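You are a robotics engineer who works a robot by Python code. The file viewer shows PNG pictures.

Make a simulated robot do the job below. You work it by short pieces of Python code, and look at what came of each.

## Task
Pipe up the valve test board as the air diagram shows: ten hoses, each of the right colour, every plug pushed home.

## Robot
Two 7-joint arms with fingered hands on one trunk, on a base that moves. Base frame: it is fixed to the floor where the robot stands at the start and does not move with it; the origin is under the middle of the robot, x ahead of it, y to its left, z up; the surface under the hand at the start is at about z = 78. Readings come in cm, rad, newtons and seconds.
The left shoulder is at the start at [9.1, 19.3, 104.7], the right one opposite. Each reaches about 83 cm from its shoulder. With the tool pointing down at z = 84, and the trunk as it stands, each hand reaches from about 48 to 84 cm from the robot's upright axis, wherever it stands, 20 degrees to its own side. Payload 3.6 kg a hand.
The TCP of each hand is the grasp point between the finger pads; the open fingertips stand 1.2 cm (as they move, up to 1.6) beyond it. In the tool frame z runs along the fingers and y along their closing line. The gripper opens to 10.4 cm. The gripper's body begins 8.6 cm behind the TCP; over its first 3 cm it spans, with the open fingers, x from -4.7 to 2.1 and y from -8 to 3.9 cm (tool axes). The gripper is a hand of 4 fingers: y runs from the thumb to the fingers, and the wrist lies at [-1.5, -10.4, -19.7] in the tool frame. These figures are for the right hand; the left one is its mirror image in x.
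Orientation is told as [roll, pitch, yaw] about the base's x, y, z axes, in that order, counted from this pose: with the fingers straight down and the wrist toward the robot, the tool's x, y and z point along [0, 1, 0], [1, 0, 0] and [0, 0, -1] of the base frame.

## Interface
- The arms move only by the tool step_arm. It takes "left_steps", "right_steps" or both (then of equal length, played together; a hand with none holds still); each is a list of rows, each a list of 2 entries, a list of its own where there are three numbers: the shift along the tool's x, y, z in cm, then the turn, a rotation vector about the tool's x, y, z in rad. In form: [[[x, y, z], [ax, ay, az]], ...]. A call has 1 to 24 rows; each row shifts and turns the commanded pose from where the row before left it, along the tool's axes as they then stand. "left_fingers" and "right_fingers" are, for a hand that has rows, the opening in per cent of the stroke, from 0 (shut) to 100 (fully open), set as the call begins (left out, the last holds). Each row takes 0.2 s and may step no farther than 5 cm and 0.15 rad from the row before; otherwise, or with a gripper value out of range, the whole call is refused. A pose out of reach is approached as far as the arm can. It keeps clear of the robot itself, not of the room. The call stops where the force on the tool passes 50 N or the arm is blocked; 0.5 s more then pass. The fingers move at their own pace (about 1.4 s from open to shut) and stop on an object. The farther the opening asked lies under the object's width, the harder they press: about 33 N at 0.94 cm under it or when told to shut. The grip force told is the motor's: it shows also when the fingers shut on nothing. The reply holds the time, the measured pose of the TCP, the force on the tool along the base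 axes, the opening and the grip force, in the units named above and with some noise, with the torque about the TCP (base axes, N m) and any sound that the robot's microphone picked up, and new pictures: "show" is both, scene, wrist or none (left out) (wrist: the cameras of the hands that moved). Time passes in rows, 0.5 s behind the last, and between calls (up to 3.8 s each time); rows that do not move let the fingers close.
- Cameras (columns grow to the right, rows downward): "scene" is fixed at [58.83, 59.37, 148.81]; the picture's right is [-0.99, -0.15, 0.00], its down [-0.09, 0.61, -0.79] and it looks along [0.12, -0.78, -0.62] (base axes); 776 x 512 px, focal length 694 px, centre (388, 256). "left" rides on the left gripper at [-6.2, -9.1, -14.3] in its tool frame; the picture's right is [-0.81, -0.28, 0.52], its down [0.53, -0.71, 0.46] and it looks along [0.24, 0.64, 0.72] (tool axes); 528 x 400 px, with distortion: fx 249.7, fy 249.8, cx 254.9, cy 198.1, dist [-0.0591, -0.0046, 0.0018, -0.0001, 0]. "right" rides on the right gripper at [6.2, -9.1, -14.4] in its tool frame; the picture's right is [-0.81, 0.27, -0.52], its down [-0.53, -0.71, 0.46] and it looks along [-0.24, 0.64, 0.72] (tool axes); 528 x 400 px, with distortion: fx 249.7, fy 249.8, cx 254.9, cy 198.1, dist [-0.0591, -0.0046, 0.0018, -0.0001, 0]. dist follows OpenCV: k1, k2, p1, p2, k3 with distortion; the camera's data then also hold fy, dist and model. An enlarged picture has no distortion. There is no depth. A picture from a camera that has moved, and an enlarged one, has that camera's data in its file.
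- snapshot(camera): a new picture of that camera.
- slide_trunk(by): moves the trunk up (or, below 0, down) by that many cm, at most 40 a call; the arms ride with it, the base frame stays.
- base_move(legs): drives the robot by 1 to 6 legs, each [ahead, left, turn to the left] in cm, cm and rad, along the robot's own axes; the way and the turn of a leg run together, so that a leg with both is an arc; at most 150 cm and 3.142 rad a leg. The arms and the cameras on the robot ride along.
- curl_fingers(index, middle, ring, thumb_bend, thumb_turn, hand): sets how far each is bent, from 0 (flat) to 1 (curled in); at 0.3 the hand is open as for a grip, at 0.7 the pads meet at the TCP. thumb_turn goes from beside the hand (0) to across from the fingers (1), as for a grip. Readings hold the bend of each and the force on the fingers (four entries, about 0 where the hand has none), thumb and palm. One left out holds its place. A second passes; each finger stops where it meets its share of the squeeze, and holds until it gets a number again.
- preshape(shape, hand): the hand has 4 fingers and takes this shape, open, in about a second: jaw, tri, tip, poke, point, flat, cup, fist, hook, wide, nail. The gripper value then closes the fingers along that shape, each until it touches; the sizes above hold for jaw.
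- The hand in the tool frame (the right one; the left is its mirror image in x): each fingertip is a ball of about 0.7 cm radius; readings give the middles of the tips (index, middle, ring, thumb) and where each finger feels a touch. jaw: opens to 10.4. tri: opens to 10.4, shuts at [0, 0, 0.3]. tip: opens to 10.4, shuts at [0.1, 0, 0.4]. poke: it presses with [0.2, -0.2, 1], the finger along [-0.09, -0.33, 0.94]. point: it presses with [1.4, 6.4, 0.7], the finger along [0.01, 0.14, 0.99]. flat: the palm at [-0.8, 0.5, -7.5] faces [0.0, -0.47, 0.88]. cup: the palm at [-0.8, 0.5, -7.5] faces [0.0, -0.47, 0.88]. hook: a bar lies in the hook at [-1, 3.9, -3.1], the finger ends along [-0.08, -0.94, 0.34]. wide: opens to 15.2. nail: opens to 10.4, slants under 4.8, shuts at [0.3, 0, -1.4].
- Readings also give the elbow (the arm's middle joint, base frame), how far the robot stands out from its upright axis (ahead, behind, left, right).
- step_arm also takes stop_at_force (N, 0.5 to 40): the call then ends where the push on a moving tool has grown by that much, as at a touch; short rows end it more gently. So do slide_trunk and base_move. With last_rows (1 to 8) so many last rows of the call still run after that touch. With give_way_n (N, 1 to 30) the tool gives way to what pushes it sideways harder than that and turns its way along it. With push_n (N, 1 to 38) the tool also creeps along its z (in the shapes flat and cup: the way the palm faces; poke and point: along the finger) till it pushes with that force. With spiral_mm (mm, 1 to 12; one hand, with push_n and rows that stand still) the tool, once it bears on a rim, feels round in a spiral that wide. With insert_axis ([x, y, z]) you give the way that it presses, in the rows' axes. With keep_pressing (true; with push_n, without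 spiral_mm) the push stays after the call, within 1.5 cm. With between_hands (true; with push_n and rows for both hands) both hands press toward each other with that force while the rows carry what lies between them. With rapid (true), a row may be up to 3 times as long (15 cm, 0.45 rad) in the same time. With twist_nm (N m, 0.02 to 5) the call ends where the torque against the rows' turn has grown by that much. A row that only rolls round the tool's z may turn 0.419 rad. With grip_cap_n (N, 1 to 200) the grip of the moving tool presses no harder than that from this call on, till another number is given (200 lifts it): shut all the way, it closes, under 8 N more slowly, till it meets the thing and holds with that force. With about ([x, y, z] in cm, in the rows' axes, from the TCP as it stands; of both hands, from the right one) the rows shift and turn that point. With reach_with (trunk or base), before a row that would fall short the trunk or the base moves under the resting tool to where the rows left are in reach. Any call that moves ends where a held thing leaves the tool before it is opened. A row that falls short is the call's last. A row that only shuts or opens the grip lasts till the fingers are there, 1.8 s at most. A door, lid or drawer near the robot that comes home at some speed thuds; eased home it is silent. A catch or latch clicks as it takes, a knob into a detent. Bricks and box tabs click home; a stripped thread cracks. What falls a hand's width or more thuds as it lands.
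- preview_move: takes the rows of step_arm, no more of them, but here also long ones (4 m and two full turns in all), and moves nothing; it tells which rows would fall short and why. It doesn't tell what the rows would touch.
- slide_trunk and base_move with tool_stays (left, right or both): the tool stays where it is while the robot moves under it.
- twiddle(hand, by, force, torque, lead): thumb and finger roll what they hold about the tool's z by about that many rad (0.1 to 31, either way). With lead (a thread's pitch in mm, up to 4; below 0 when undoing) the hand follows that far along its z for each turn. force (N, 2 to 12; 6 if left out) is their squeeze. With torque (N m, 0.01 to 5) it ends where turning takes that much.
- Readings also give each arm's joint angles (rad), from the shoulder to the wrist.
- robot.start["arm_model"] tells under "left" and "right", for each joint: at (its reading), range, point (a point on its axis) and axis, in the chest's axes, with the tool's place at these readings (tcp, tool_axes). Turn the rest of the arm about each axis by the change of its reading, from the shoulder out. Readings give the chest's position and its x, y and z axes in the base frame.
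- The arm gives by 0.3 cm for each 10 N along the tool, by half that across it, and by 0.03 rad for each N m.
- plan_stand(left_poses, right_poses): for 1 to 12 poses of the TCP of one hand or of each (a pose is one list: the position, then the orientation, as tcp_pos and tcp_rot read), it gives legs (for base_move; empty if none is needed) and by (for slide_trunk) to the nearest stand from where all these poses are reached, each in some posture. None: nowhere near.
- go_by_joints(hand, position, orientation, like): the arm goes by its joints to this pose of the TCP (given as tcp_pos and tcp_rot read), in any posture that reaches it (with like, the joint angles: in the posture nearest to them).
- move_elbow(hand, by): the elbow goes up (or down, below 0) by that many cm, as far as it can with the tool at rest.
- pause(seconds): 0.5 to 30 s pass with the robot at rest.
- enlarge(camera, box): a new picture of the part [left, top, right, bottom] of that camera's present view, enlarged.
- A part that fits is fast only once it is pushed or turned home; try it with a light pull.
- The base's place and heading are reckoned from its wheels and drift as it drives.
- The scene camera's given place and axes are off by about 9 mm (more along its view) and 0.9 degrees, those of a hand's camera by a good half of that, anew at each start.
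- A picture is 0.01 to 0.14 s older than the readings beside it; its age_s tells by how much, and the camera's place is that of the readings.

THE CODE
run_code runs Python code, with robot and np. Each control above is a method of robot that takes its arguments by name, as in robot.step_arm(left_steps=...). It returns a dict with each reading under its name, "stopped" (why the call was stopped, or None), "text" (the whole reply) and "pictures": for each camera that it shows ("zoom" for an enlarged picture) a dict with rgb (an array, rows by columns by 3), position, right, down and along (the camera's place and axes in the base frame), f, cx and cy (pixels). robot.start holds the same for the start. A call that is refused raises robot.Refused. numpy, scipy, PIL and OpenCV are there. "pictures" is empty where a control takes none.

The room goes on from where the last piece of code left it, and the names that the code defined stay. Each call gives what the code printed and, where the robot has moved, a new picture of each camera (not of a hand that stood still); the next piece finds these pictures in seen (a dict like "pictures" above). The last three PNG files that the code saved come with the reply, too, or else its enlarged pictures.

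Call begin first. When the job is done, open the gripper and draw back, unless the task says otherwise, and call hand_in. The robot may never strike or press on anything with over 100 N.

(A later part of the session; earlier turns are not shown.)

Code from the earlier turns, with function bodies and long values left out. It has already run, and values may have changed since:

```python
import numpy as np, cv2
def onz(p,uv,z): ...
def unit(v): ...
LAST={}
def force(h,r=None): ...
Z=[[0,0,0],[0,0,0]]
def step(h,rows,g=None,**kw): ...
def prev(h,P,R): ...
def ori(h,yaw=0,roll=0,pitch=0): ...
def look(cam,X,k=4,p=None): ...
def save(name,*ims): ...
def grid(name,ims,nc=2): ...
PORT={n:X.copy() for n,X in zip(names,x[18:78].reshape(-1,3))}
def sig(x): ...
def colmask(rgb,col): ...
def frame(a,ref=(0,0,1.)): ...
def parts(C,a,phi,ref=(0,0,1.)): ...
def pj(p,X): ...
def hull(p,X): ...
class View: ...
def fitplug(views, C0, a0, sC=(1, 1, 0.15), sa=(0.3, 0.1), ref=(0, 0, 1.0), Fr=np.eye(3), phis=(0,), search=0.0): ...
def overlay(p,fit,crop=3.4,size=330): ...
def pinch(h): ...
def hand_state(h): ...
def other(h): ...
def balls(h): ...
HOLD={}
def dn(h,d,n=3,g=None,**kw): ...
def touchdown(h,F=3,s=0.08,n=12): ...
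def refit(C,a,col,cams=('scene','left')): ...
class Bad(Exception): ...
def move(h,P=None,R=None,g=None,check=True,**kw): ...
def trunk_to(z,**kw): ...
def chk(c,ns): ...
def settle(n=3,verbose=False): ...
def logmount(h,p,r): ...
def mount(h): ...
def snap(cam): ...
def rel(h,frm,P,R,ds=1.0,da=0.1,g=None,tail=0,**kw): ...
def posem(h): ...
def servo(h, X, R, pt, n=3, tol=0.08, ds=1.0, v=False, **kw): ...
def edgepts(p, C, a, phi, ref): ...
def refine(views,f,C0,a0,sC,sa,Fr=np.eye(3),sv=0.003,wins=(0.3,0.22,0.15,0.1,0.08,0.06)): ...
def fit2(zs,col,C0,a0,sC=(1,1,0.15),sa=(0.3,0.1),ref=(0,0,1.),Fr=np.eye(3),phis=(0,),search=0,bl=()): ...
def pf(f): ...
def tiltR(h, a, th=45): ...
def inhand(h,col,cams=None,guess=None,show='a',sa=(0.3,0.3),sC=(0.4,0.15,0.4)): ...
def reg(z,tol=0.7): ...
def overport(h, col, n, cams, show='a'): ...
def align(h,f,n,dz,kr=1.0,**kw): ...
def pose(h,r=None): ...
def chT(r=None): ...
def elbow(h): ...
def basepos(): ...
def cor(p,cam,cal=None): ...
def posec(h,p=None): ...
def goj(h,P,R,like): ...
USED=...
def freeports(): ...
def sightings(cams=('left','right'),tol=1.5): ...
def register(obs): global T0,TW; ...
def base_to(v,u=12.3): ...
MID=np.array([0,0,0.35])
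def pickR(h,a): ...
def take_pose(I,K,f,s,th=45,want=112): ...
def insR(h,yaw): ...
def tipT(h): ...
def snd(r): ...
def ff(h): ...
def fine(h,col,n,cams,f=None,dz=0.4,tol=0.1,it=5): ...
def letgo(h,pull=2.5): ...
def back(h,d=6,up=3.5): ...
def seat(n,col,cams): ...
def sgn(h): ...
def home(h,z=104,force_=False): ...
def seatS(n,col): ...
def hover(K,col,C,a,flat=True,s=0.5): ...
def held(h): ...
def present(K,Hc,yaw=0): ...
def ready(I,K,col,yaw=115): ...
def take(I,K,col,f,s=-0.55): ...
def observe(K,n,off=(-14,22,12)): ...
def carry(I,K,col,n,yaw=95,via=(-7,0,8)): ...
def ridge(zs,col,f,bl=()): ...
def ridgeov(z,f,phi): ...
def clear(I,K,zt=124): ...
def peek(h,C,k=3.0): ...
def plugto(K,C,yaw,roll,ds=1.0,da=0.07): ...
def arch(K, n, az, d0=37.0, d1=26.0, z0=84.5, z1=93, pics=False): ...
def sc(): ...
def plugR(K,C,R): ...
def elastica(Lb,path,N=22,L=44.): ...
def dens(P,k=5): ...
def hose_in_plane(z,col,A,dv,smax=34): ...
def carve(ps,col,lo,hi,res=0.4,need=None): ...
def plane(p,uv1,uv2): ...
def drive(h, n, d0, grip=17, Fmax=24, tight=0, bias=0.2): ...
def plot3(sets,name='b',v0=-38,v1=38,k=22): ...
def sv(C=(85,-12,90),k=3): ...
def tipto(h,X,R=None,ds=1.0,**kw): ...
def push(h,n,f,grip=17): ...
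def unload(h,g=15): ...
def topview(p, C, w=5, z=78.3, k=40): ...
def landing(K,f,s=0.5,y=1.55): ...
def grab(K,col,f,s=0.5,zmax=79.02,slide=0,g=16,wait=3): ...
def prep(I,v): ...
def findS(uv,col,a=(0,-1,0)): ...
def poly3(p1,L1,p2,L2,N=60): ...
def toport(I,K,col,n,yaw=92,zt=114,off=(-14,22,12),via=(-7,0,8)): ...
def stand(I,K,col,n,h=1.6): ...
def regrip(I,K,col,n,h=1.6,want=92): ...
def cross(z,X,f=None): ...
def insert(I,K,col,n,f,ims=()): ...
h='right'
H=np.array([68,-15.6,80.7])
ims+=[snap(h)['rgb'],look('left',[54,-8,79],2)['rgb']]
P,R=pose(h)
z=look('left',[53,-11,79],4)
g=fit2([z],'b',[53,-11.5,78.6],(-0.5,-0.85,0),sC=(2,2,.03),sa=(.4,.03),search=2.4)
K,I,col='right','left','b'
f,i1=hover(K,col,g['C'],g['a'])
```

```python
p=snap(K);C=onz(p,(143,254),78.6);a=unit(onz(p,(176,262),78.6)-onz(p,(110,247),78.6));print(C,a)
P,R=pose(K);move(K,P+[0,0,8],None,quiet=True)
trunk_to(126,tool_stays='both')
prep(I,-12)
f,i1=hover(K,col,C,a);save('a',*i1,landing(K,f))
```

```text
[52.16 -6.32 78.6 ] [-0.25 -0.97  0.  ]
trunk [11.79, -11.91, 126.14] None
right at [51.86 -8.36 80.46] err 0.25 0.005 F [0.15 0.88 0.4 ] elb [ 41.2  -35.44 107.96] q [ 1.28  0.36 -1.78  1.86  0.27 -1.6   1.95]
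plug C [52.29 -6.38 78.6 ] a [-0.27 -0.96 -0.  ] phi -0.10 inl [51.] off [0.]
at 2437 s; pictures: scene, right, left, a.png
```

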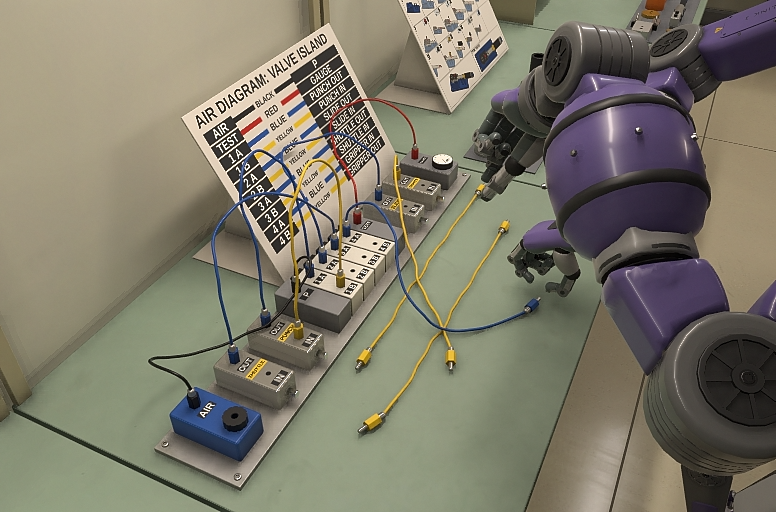

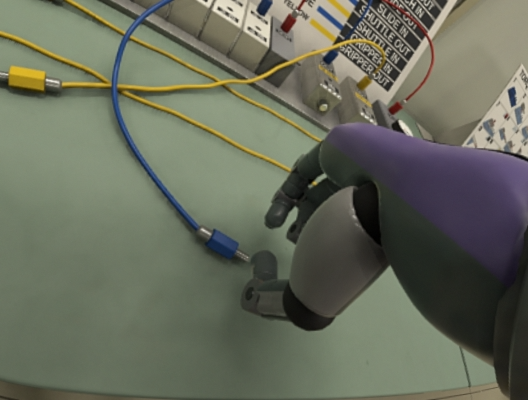

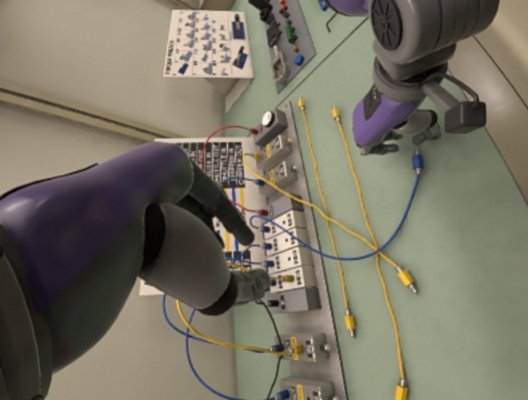

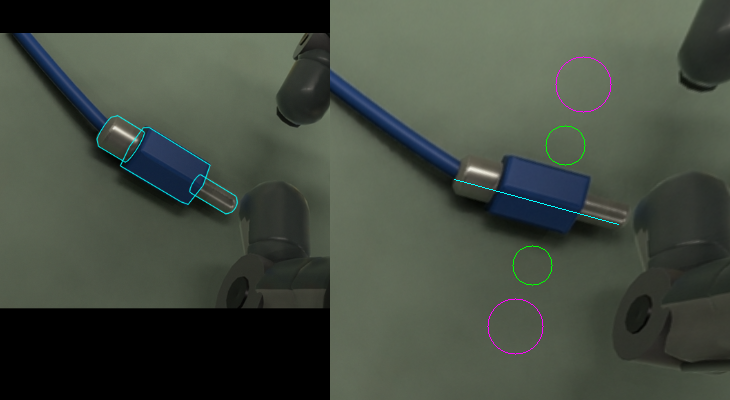

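```python
f,i2=grab(K,col,f)
P,R=pose(K);move(K,P+[1,-11,4],pickR(K,[-0.1,-1,0]),ds=1.0,quiet=True);held(K)
present(K,(60,-20,96))
f,i3=ready(I,K,col)
save('a',*i2,*i3)
```

```text
down [-0.06 -0.2   0.17] closed [-0.02 -0.16  0.13] z 78.73 (6.4, 3.9) None
held (3.8, 3.7) [0.35, 1.23, -1.39] [0.19, -1.28, -1.41]
inhand C [ 0.96 -0.07 -1.22] a [-0.99  0.11 -0.05] theta -92.8 tip [-1.32  0.19 -1.33] phi -0.38 [46.] [0.]
right at [ 60.22 -18.62  94.86] err 0.29 0.004 F [0.74 0.64 0.5 ] elb [ 28.04 -50.62 108.51] q [ 0.84  0.94 -1.16  1.52  0.39  0.58  2.09]
left at [ 56.35 -18.21 102.98] err 0.32 0.008 F [0.13 0.25 0.6 ] elb [ 40.01  22.24 107.76] q [ 1.21  0.43 -1.06  2.02  1.   -0.99 -0.97]
inhand C [ 0.97 -0.15 -1.25] a [-0.99  0.13 -0.01] theta -90.9 tip [-1.31  0.14 -1.29] phi -0.38 [41. 47.] [0.   0.09]
at 2466 s; pictures: scene, right, left, a.png
```

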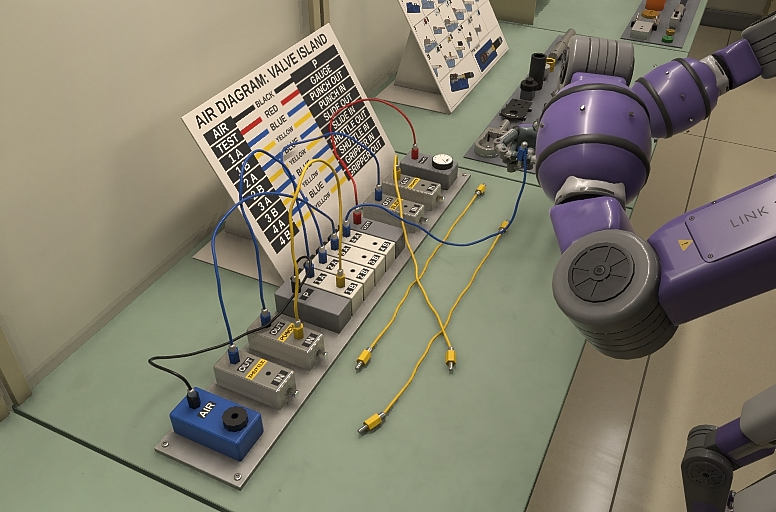

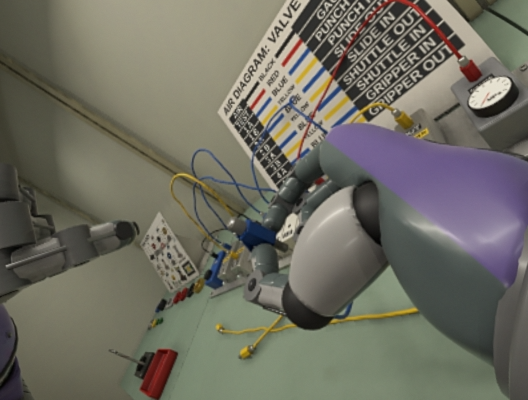

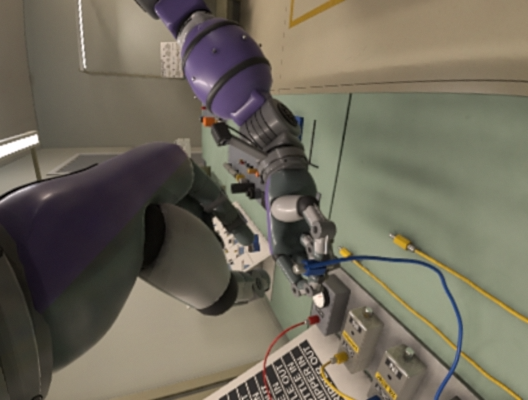

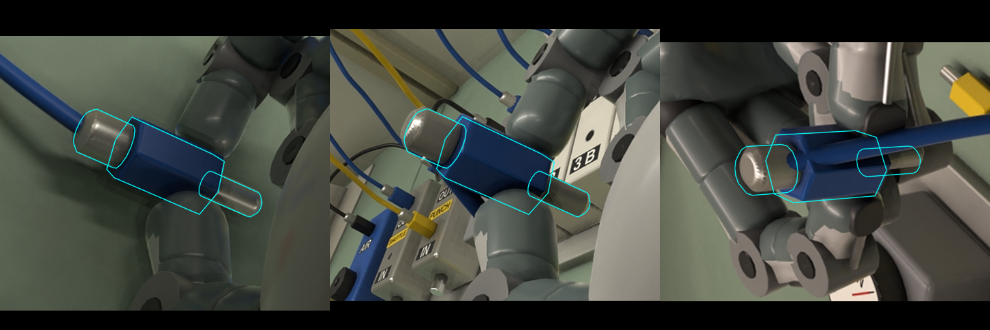

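```python
f,ims=take(I,K,col,f);save('a',*ims[2:])
n='GRIPPER_IN';Pt=PORT[n]
PK,RK=pose(K);move(K,PK-6*RK[:,2]+[0,0,3],RK,quiet=True)
print(LAST['right_joint angles'])
for P_,R_ in (([60,-42,104],ori(K,15,55,0)),([62,-44,102],ori(K,65,-5,0)),(Pt+[-12,-21,12],ori(K,100,-55,0))): print(prev(K,P_,R_)['text'].split('\n')[0][:200])
```

```text
take angle 98
offset in tool [ 0.18 -0.01  0.01] a [-0.76  0.    0.64] [31. 23.]
offset in tool [0.05 0.09 0.18] a [-0.77  0.    0.64] [40. 21.]
offset in tool [-0.18 -0.12 -0.39] a [-0.69  0.05  0.72] [34. 20.]
closed (4.3, 4.6) [-0.09, 1.17, 0.42] [0.02, -1.28, 0.32] K (3.8, 3.4)
inhand C [-0.61  0.05  0.44] a [-0.74  0.06  0.67] theta 47.5 tip [-2.31  0.18  1.99] phi 0.46 [33. 30.] [0.   0.02]
[0.895, 1.127, -1.196, 1.398, 0.337, 0.833, 2.274]
every row is in reach
every row is in reach
every row is in reach
at 2478 s; pictures: scene, right, left, a.png
```

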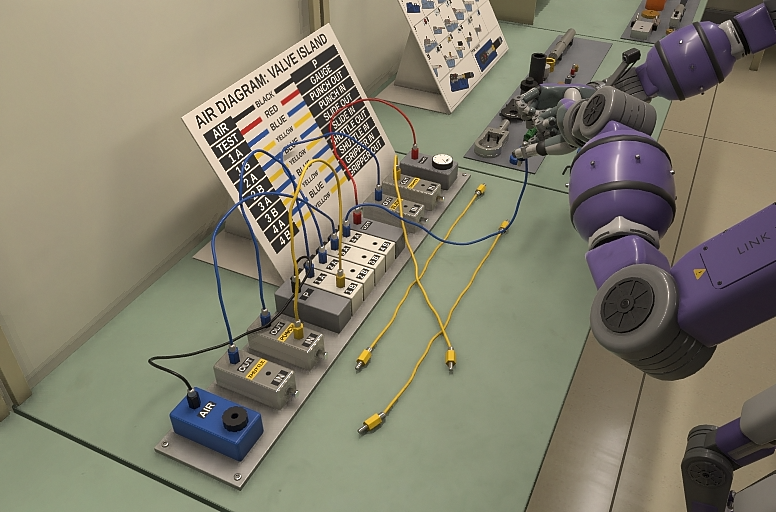

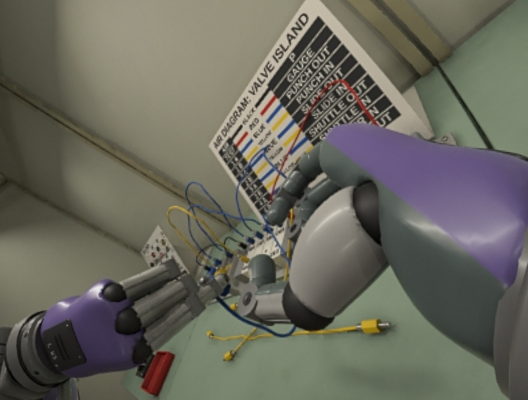

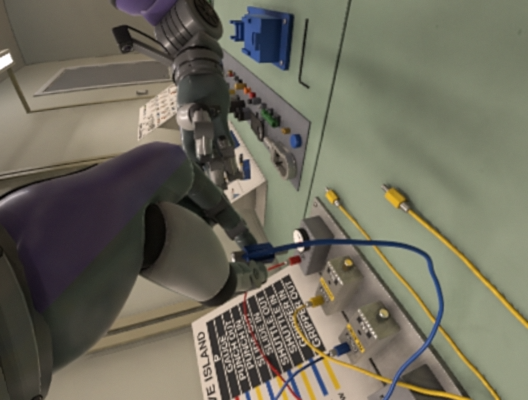

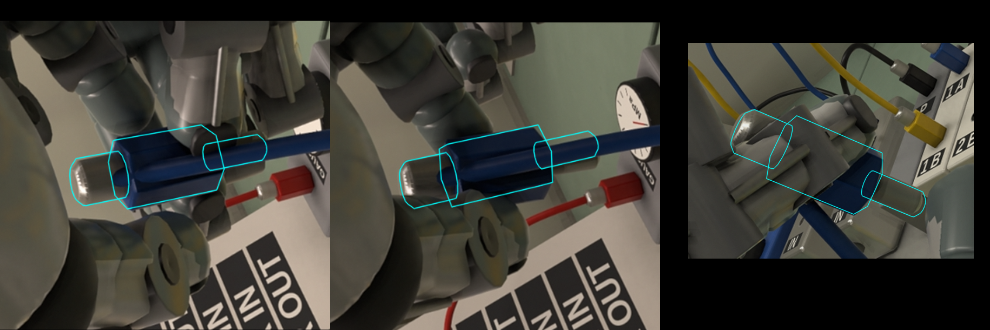

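```python
move(K,[60,-42,104],ori(K,15,55,0),quiet=True);move(K,[62,-46,102],ori(K,65,-5,0),quiet=True)
move(K,Pt+[-12,-22,12],ori(K,100,-55,0))
HOLD[I]=(np.array([-0.45,0,0.6]),unit([-1,0,1]))
R=insR(I,88)
move(I,[67,-25,97],R,ds=1.2,quiet=True);held(I)
trunk_to(113,tool_stays='both');held(I)
ims=[]
for d in ([-3,-2,12],[-3,-1,6]):
    tipto(I,Pt+d,R,stop_at_force=3);print(LAST['stopped']);ims+=[sv(Pt+[0,5,4],3.5),snap(I)['rgb'],look(K,Pt+[0,0,4],2)['rgb']]
grid('a',ims,3)
```

```text
right at [ 66.19 -46.58  94.73] err 0.11 0.006 F [0.61 0.4  0.8 ] elb [ 26.17 -55.9  118.23] q [ 1.08  1.26 -1.1   1.25 -0.45  0.86  0.3 ]
trunk [15.4, -12.84, 112.91] None
None
None
at 2496 s; pictures: scene, right, left, a.png
```

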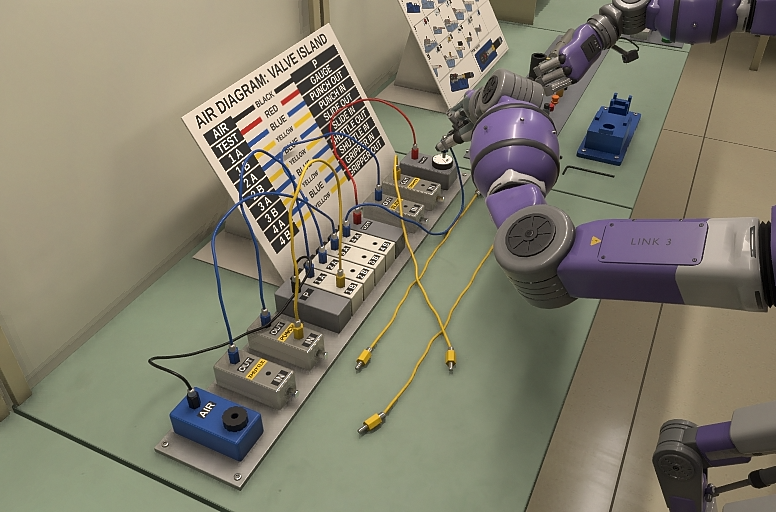

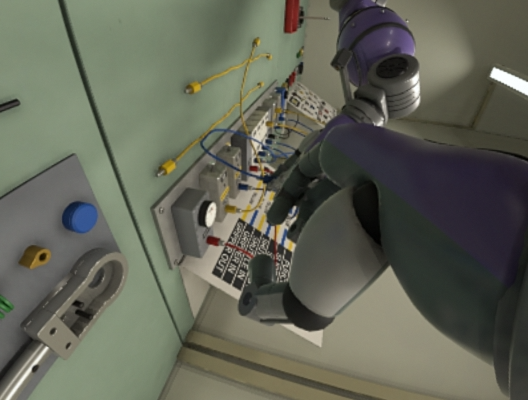

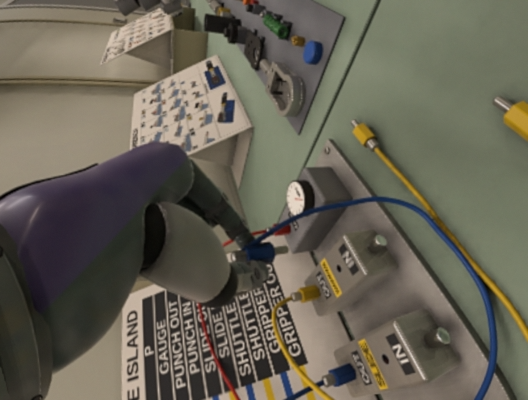

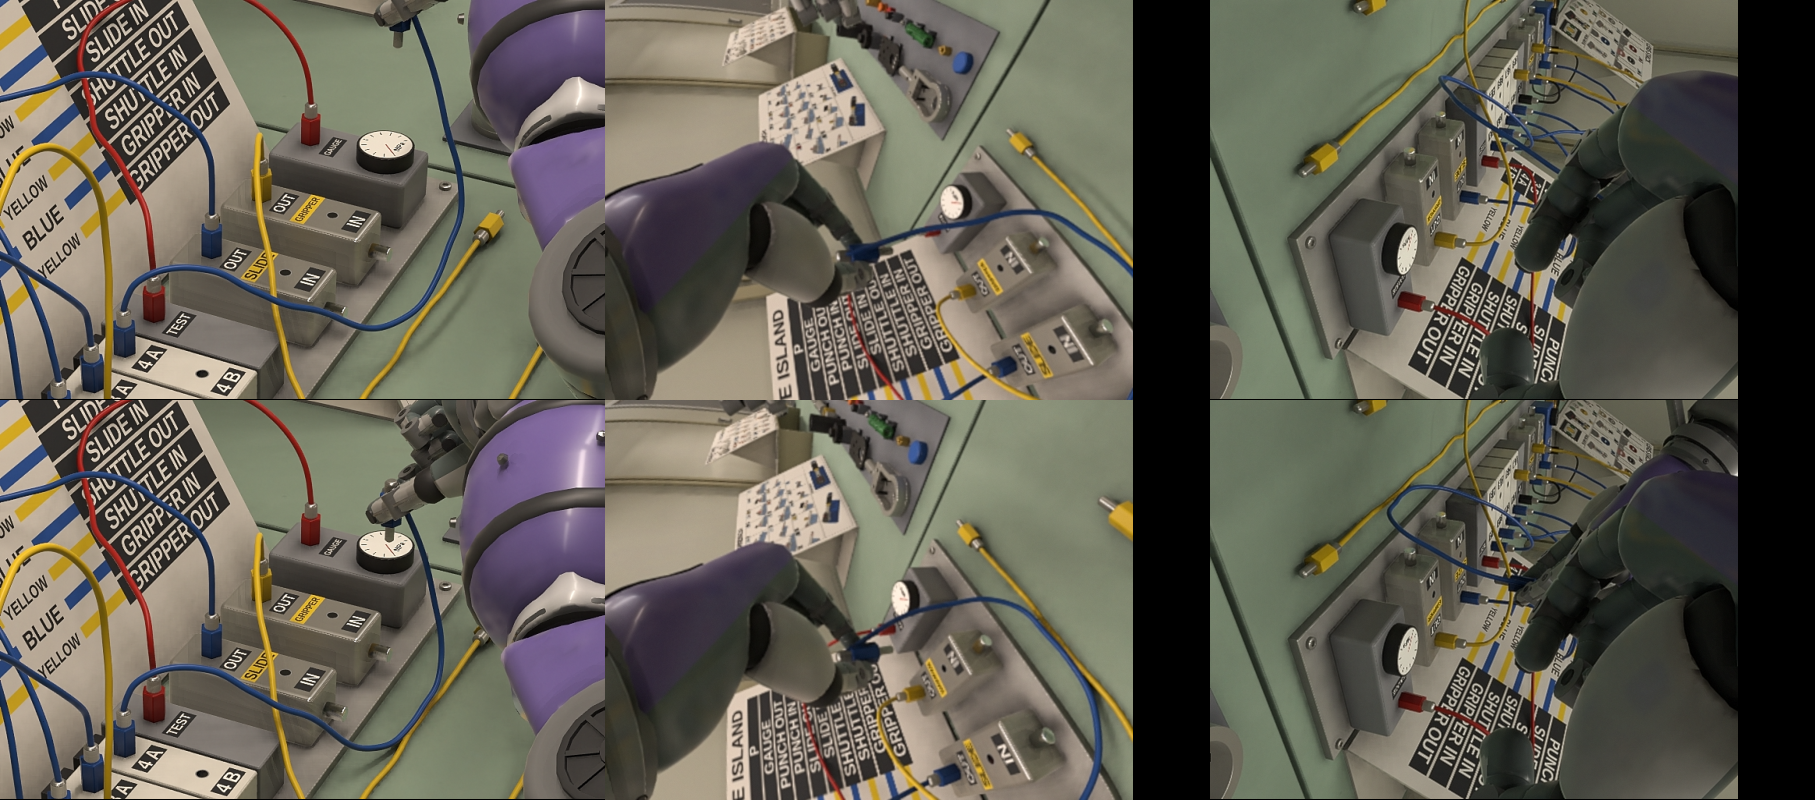

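```python
tipto(I,Pt+[0,0,3.5],R,stop_at_force=3)
f,i0=inhand(I,col,[I,K],show=None,sa=(.2,.2))
R=insR(I,88);servo(I,Pt+[0,0,1.1],R,tipT(I),n=1,stop_at_force=3);held(I)
f,i1=overport(I,col,n,[I,K],None);save('a',*i0,*i1)
```

```text
inhand C [-0.58  0.    0.44] a [-0.67  0.    0.74] theta 42.4 tip [-2.13  0.01  2.13] phi 0.05 [38. 26.] [0.  0.2]
tip-port [-0.28 -0.08  1.22] a [-0.08  0.03 -1.  ] inl [42. 28.] off [0.   0.04] reg [True, True] dP [ 0.09 -0.06  0.28] HOLD [-0.64 -0.03  0.42] [-0.73 -0.04  0.69]
at 2500 s; pictures: scene, left, a.png
```

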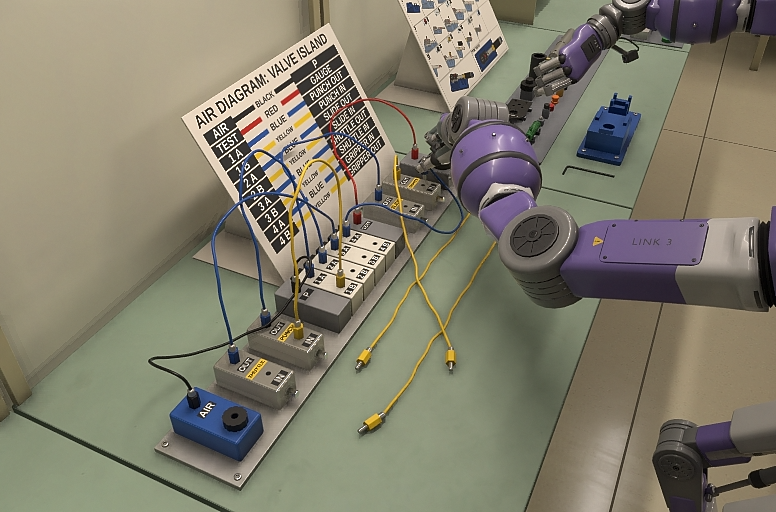

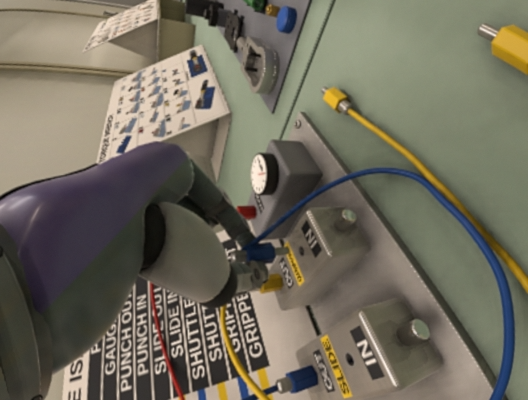

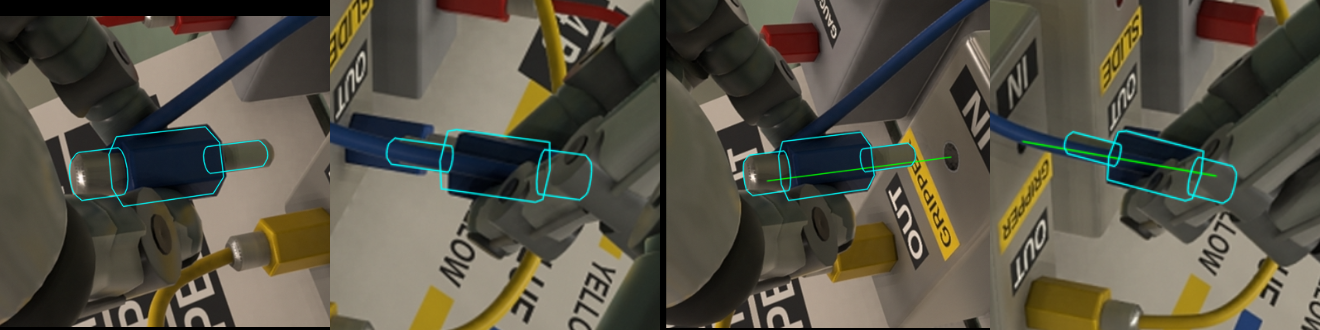

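```python
f,i1=overport(I,col,n,[I,'scene'],None);save('a',*i1,look('scene',Pt+[0,0,1.5],12))
```

```text
tip-port [-0.31 -0.05  1.22] a [-0.08  0.04 -1.  ] inl [41. 34.] off [0.   0.04] reg [True, True] dP [ 0.09 -0.07  0.29] HOLD [-0.65 -0.05  0.4 ] [-0.73 -0.04  0.68]
at 2500 s; pictures: a.png
```

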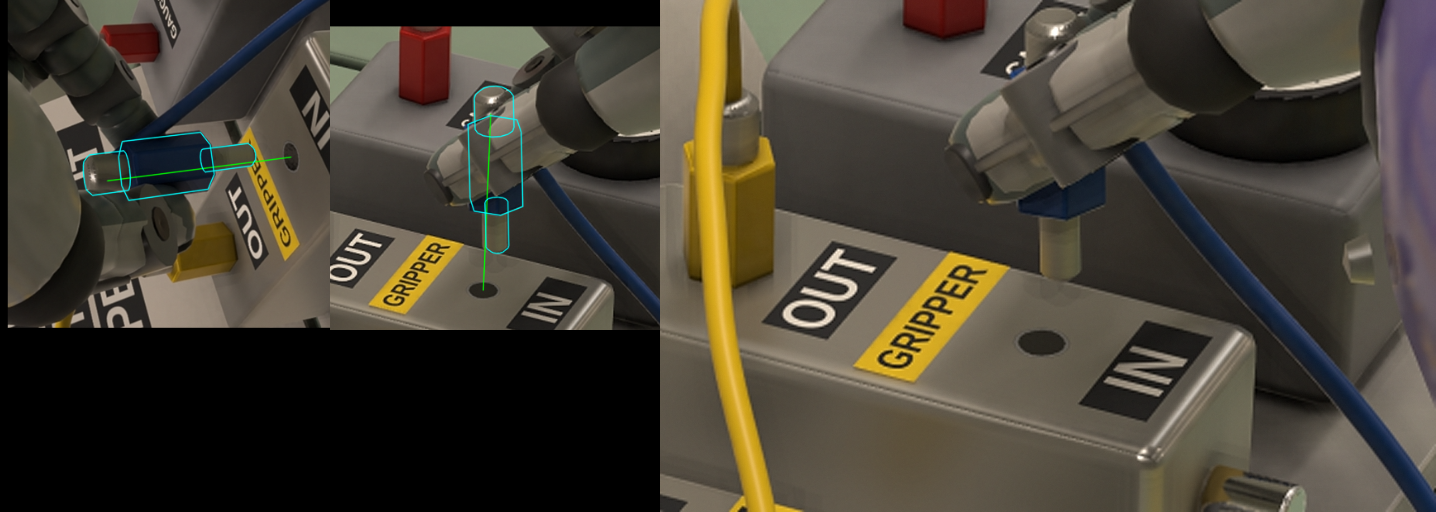

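```python
new='''
def start(I,n,f,Fm=6.5):
    z0=pose(I)[0][2]-(f['tip']-PORT[n])[2];log=[]
    for i in range(18):
        r=dn(I,(0,0,-0.15),2);F=force(I);d=z0-pose(I)[0][2];log.append('%.2f:%.1f(%.0f,%.0f)'%(d,F[2],F[0],F[1]))
        if F[2]>Fm or d>1.0 or min(ff(I))<1: break
    print('start',' '.join(log),ff(I));return d
def stand(I,K,col,n,h=1.6):
    Pt=PORT[n];zs=[reg(look(I,Pt+[0,0,1.5],4))[0],reg(look(K,Pt+[0,0,1.5],9 if K=='scene' else 6))[0]]
    g=fit2(zs,col,Pt+[0,0,h],(0,0,-1),sC=(.2,.2,.4),sa=(.15,.15),ref=(1.,0,0),phis=(0,.35,.7),bl=balls(I));print('stand',g['C']-Pt,g['a'],'phi %.2f'%g['phi'],g['inl'])
    return g,[overlay(z,g) for z in zs]
'''
open('/workdir/lib.py','a').write(new);exec(new)
f,i2=fine(I,col,n,[I,'scene'],f,tol=0.08)
d=start(I,n,f)
g,i3=stand(I,'scene',col,n,1.7);save('a',*i2,*i3)
```

```text
tip-port [0.04 0.05 0.63] a [-0.    0.02 -1.  ] inl [44. 30.] off [0.   0.07] reg [True, True] dP [-0.06 -0.08  0.02] HOLD [-0.58  0.04  0.49] [-0.73 -0.06  0.68]
start -0.51:0.1(0,-0) -0.35:-0.3(-0,-0) -0.34:-0.2(0,-0) 0.00:-0.0(0,0) 0.13:0.8(-0,-1) 0.18:1.7(-0,-0) 0.31:3.1(-0,-1) 0.37:3.5(0,-1) 0.54:3.6(0,-0) 0.59:4.2(0,-0) 0.76:5.6(0,-0) 0.90:6.6(1,-1) (5.8, 5.6)
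stand [ 0.02 -0.06  1.46] [-0.03  0.03 -1.  ] phi -0.49 [34. 18.]
at 2509 s; pictures: scene, left, a.png
```

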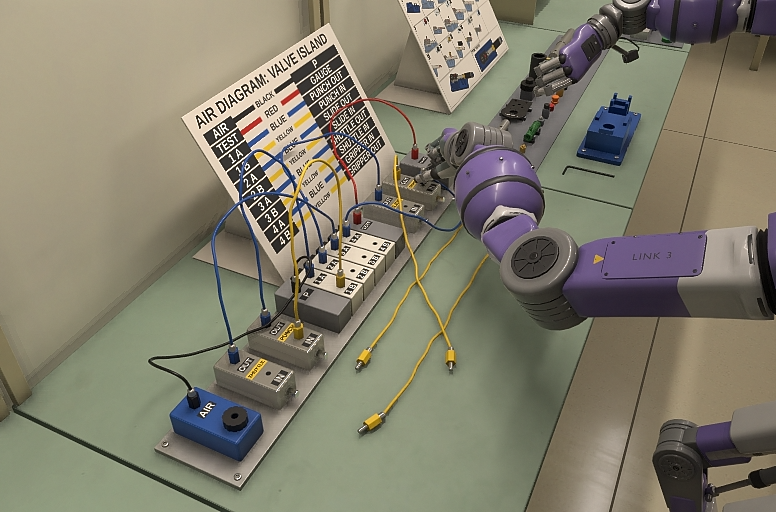

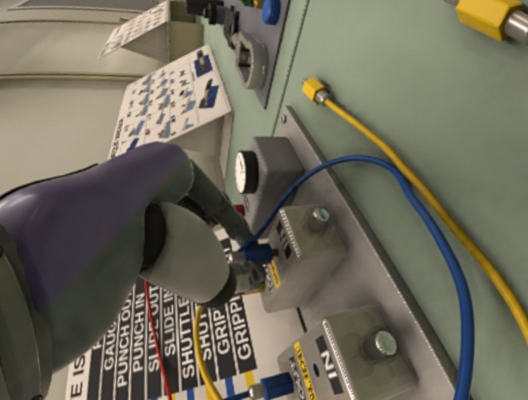

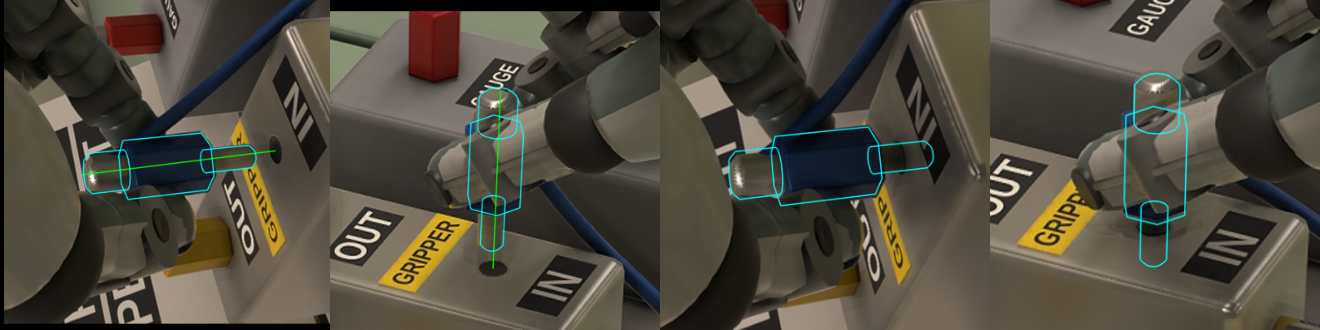

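```python
step(I,[Z]*2,g=0,grip_cap_n=10)
sn=drive(I,n,0.85,grip=16,tight=1)
if sn:
    unload(I);back(I);USED[n]=col
    g,i3,zs=seat(n,col,[I,K]);save('a',*i3,seatS(n,col))
else: save('a',look(I,Pt+[0,0,1.5],4),look('scene',Pt+[0,0,1.5],12))
```

```text
drive 0.84:7.0(0,-1) 1.02:6.2(0,2) 1.04:6.9(1,2) 1.06:7.8(0,2) 0.94:11.1(1,1) 0.99:11.9(-1,2) 1.20:13.6(-1,1) 1.22:13.8(-1,2) 1.25:15.1(1,2) 1.37:16.6(-0,2) 1.39:18.2(-1,3) 1.41:20.9(-1,2) 1.42:22.9(1,2) 1.40:23.9(-1,5) 1.41:25.5(-0,4) snap 0 [-0.68, 0.91, 0.4] [0.76, -0.98, 0.2]
at 2521 s; pictures: scene, left, a.png
```

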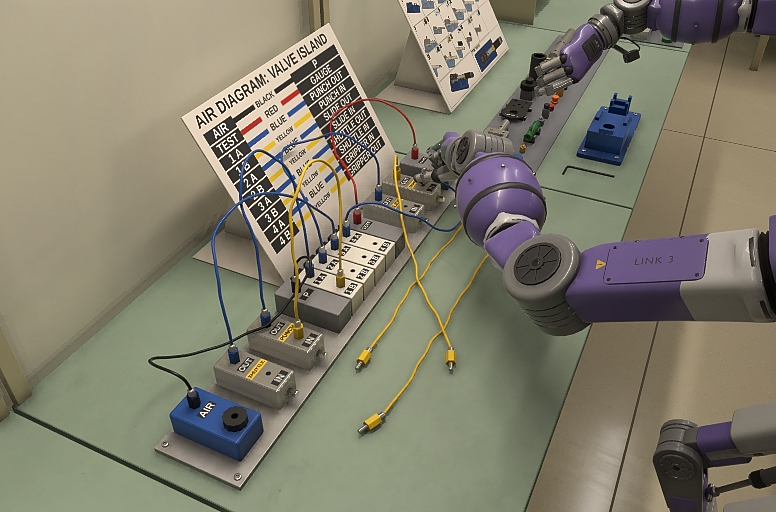

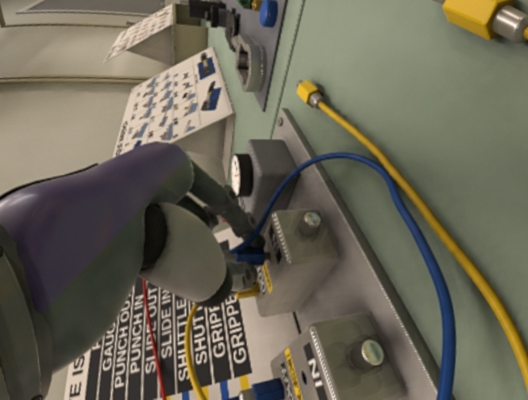

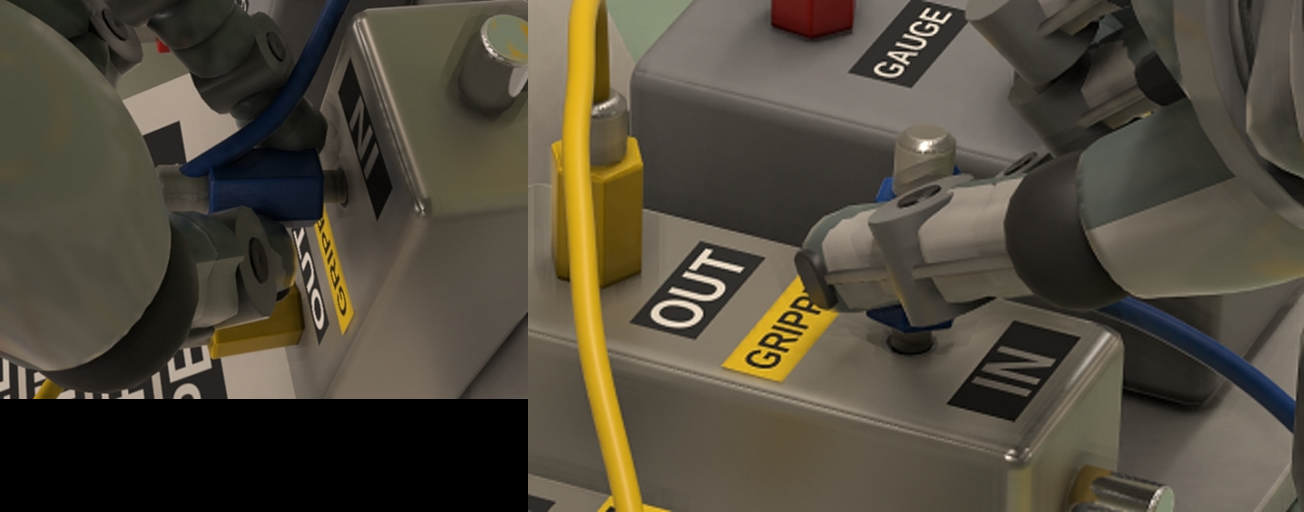

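```python
unload(I,17)
dn(I,(0,0,0.6),1)
g,i3=stand(I,'scene',col,n,1.5);print(pinch(I)-Pt)
save('a',*i3,look(I,Pt+[0,0,1.5],3),look(K,Pt+[0,0,1.5],5))
```

```text
stand [ 0.04 -0.18  1.48] [-0.04 -0.03 -1.  ] phi -0.24 [40. 17.]
[0.43 0.04 2.06]
at 2527 s; pictures: scene, left, a.png
```

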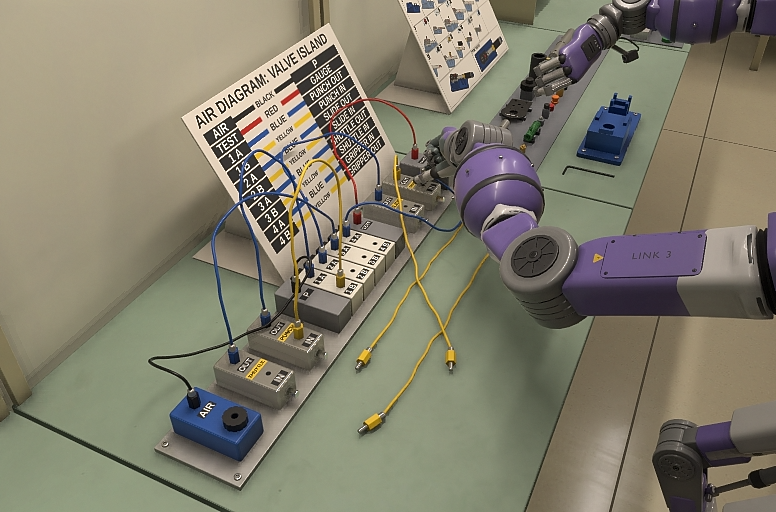

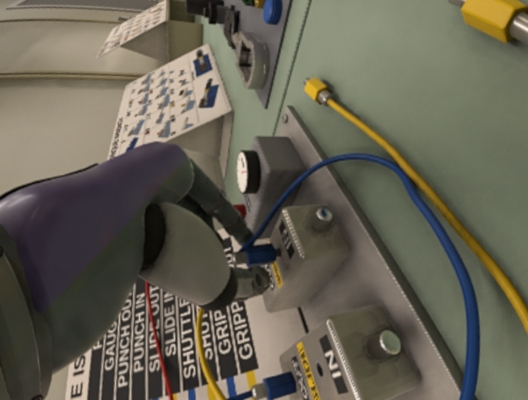

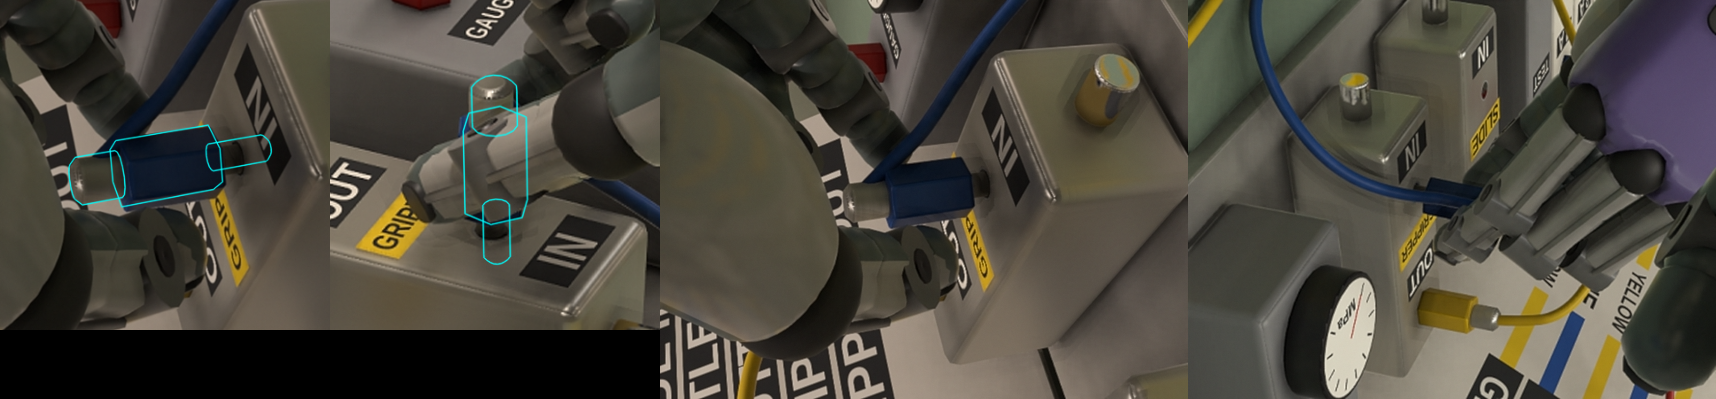

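```python
R=ori(I,50,-45,0);G=Pt+[0,-0.05,1.5+0.58]
print(prev(I,G-[0,0,1]-R@MID,R)['text'].split('\n')[0])
dn(I,(0.6,-0.2,1.0),0);dn(I,(0,0,2.0),0)
move(I,G+[0.5,0,3]-R@MID,R,ds=1.0,quiet=True)
servo(I,G+[0.4,0,1],R,MID,n=1,ds=0.6,stop_at_force=3)
servo(I,G,R,MID,n=2,ds=0.5,tol=0.12,stop_at_force=3)
g,i3=stand(I,'scene',col,n,1.5);print(pinch(I)-Pt)
save('a',*i3,look(I,Pt+[0,0,1.5],3),look(K,Pt+[0,0,1.5],5))
```

```text
every row is in reach
stand [ 0.03 -0.01  1.37] [-0.05  0.01 -1.  ] phi -0.45 [40. 31.]
[ 0.04 -0.08  2.22]
at 2533 s; pictures: scene, left, a.png
```

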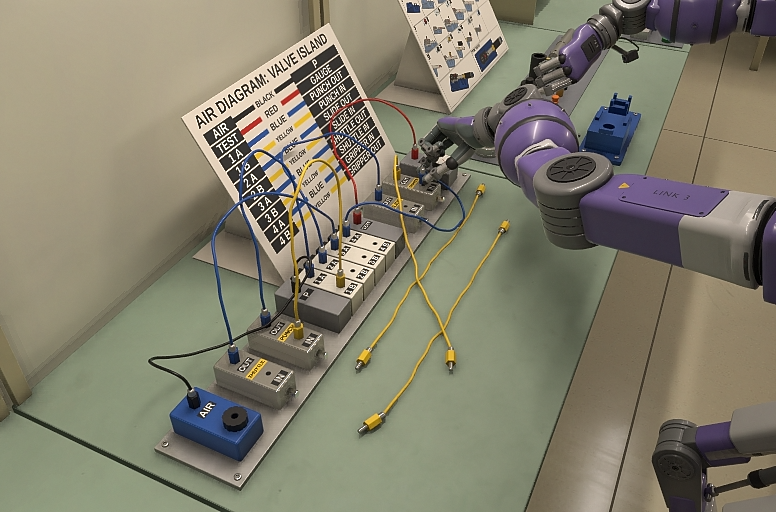

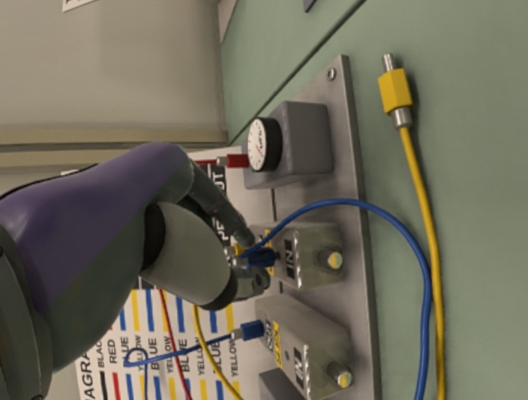

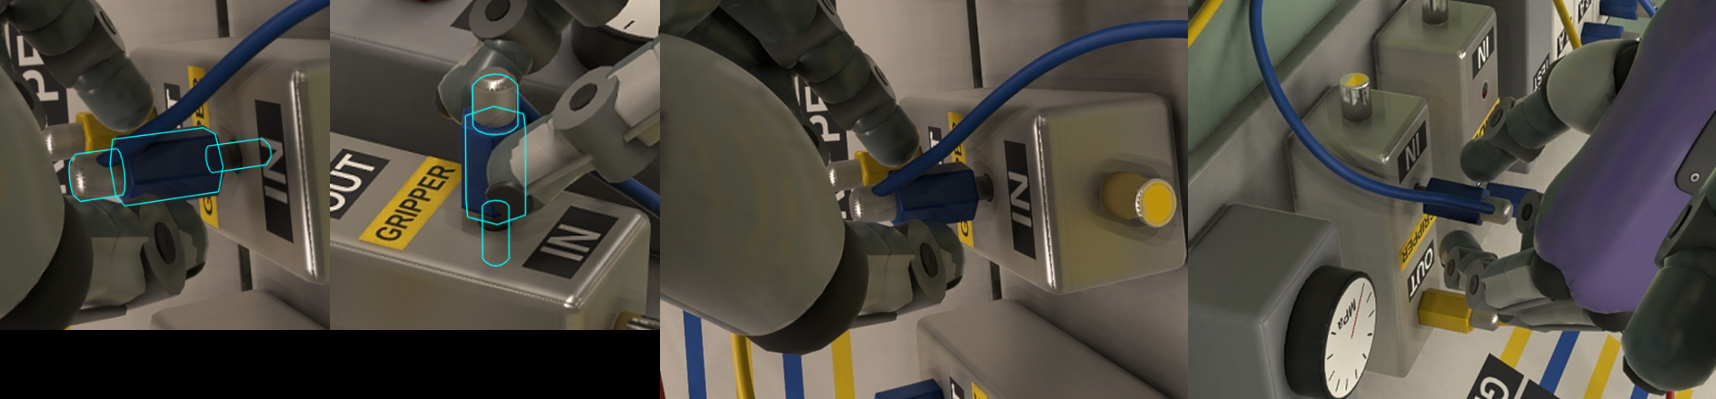

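```python
dn(I,(0,0,-0.18),1)
step(I,[Z]*6,g=0,grip_cap_n=5);print('regrip',ff(I),force(I),pinch(I)-Pt,LAST[I+'_fingertips'][0],LAST[I+'_fingertips'][3]);held(I)
sn=drive(I,n,0.88)
if sn:
    unload(I);back(I);USED[n]=col
    g,i3,zs=seat(n,col,[I,'scene']);save('a',*i3,seatS(n,col))
else: save('a',look(I,Pt+[0,0,1.5],4),look('scene',Pt+[0,0,1.5],12))
```

```text
regrip (5.3, 5.6) [-0.51  0.31  0.08] [-0.11 -0.1   1.88] [-0.12, 1.16, 0.38] [-0.04, -1.27, 0.28]
drive 0.92:1.4(-0,-0) 0.94:4.2(0,-0) 1.08:5.0(0,-0) 1.10:6.0(-0,1) 1.11:9.6(-1,1) 1.14:12.1(-2,2) 1.18:13.3(-0,0) 1.52:9.5(0,1)* 1.52:8.8(-1,2) 1.56:12.8(-1,3) 1.58:16.0(-1,2) 1.77:17.0(-1,2) snap 1 [-0.27, 1.09, 0.45] [0.09, -1.12, 0.3]
seat GRIPPER_IN hex centre over the port [-0.02 -0.    0.76] [29. 49.]
seat (scene) GRIPPER_IN [-0.    0.    0.96] [47.]
at 2553 s; pictures: scene, left, a.png
```

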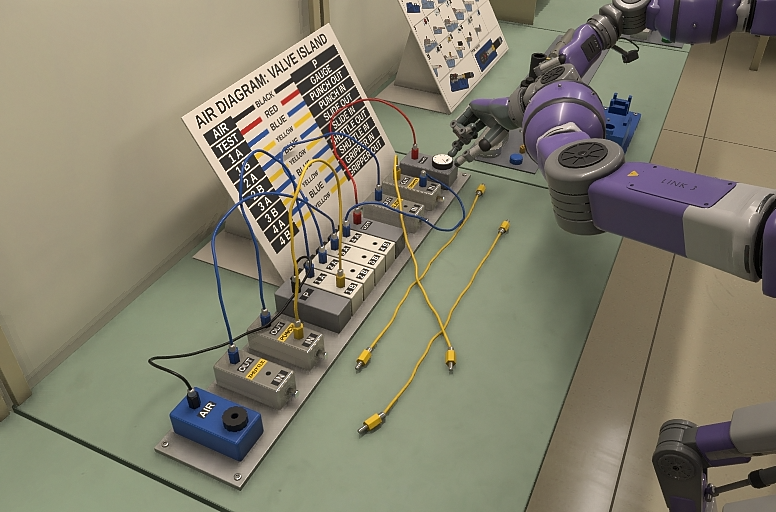

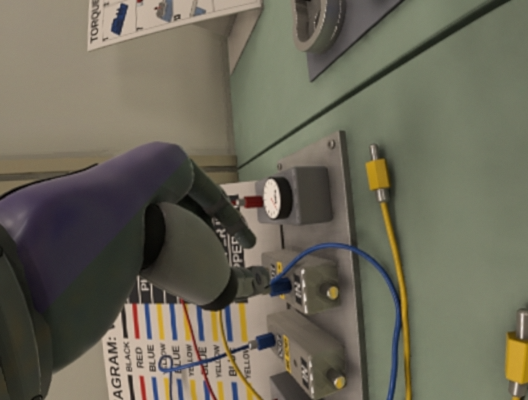

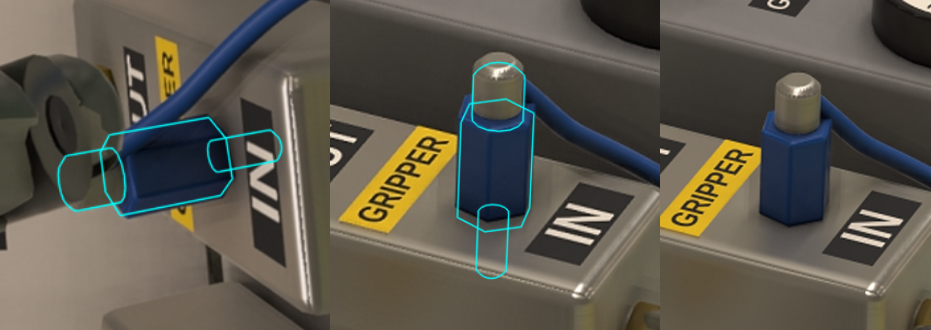

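```python
P,R=pose(I);move(I,P+[-6,3,10],None,ds=2,quiet=True)
move(I,[62,4,100],ori(I,35,0,-10),quiet=True)
P,R=pose(K);move(K,[62,-44,103],ori(K,65,-15,0),quiet=True)
home(K,103)
move(K,[63,-35,97],ori(K,35,0,-10),quiet=True)
ps=[look('scene',[77,-16,83],3.5),look(I,[77,-16,83],1.8),look(K,[77,-16,83],1.8)]
pb=carve(ps,'b',(66,-32,78),(85,-3,92),0.25);py=carve(ps,'y',(66,-32,79.2),(85,-3,92),0.25)
plot3({'b':pb,'y':py},'b',-36,8);save('a',*ps)
```

```text
left at [61.7   3.57 99.96] err 0.53 0.007 F [0.08 0.76 0.5 ] elb [ 38.65  36.46 107.41] q [ 1.81  0.99 -0.99  2.21  1.2  -1.22  0.56]
home by joints from [ 62.13 -43.97 102.9 ]
goj None [ 1.59  1.57 -0.66  2.11  1.71 -1.2   0.5 ] [ 23.61 -57.99 112.1 ]
at 2565 s; pictures: scene, right, left, b.png, a.png
```

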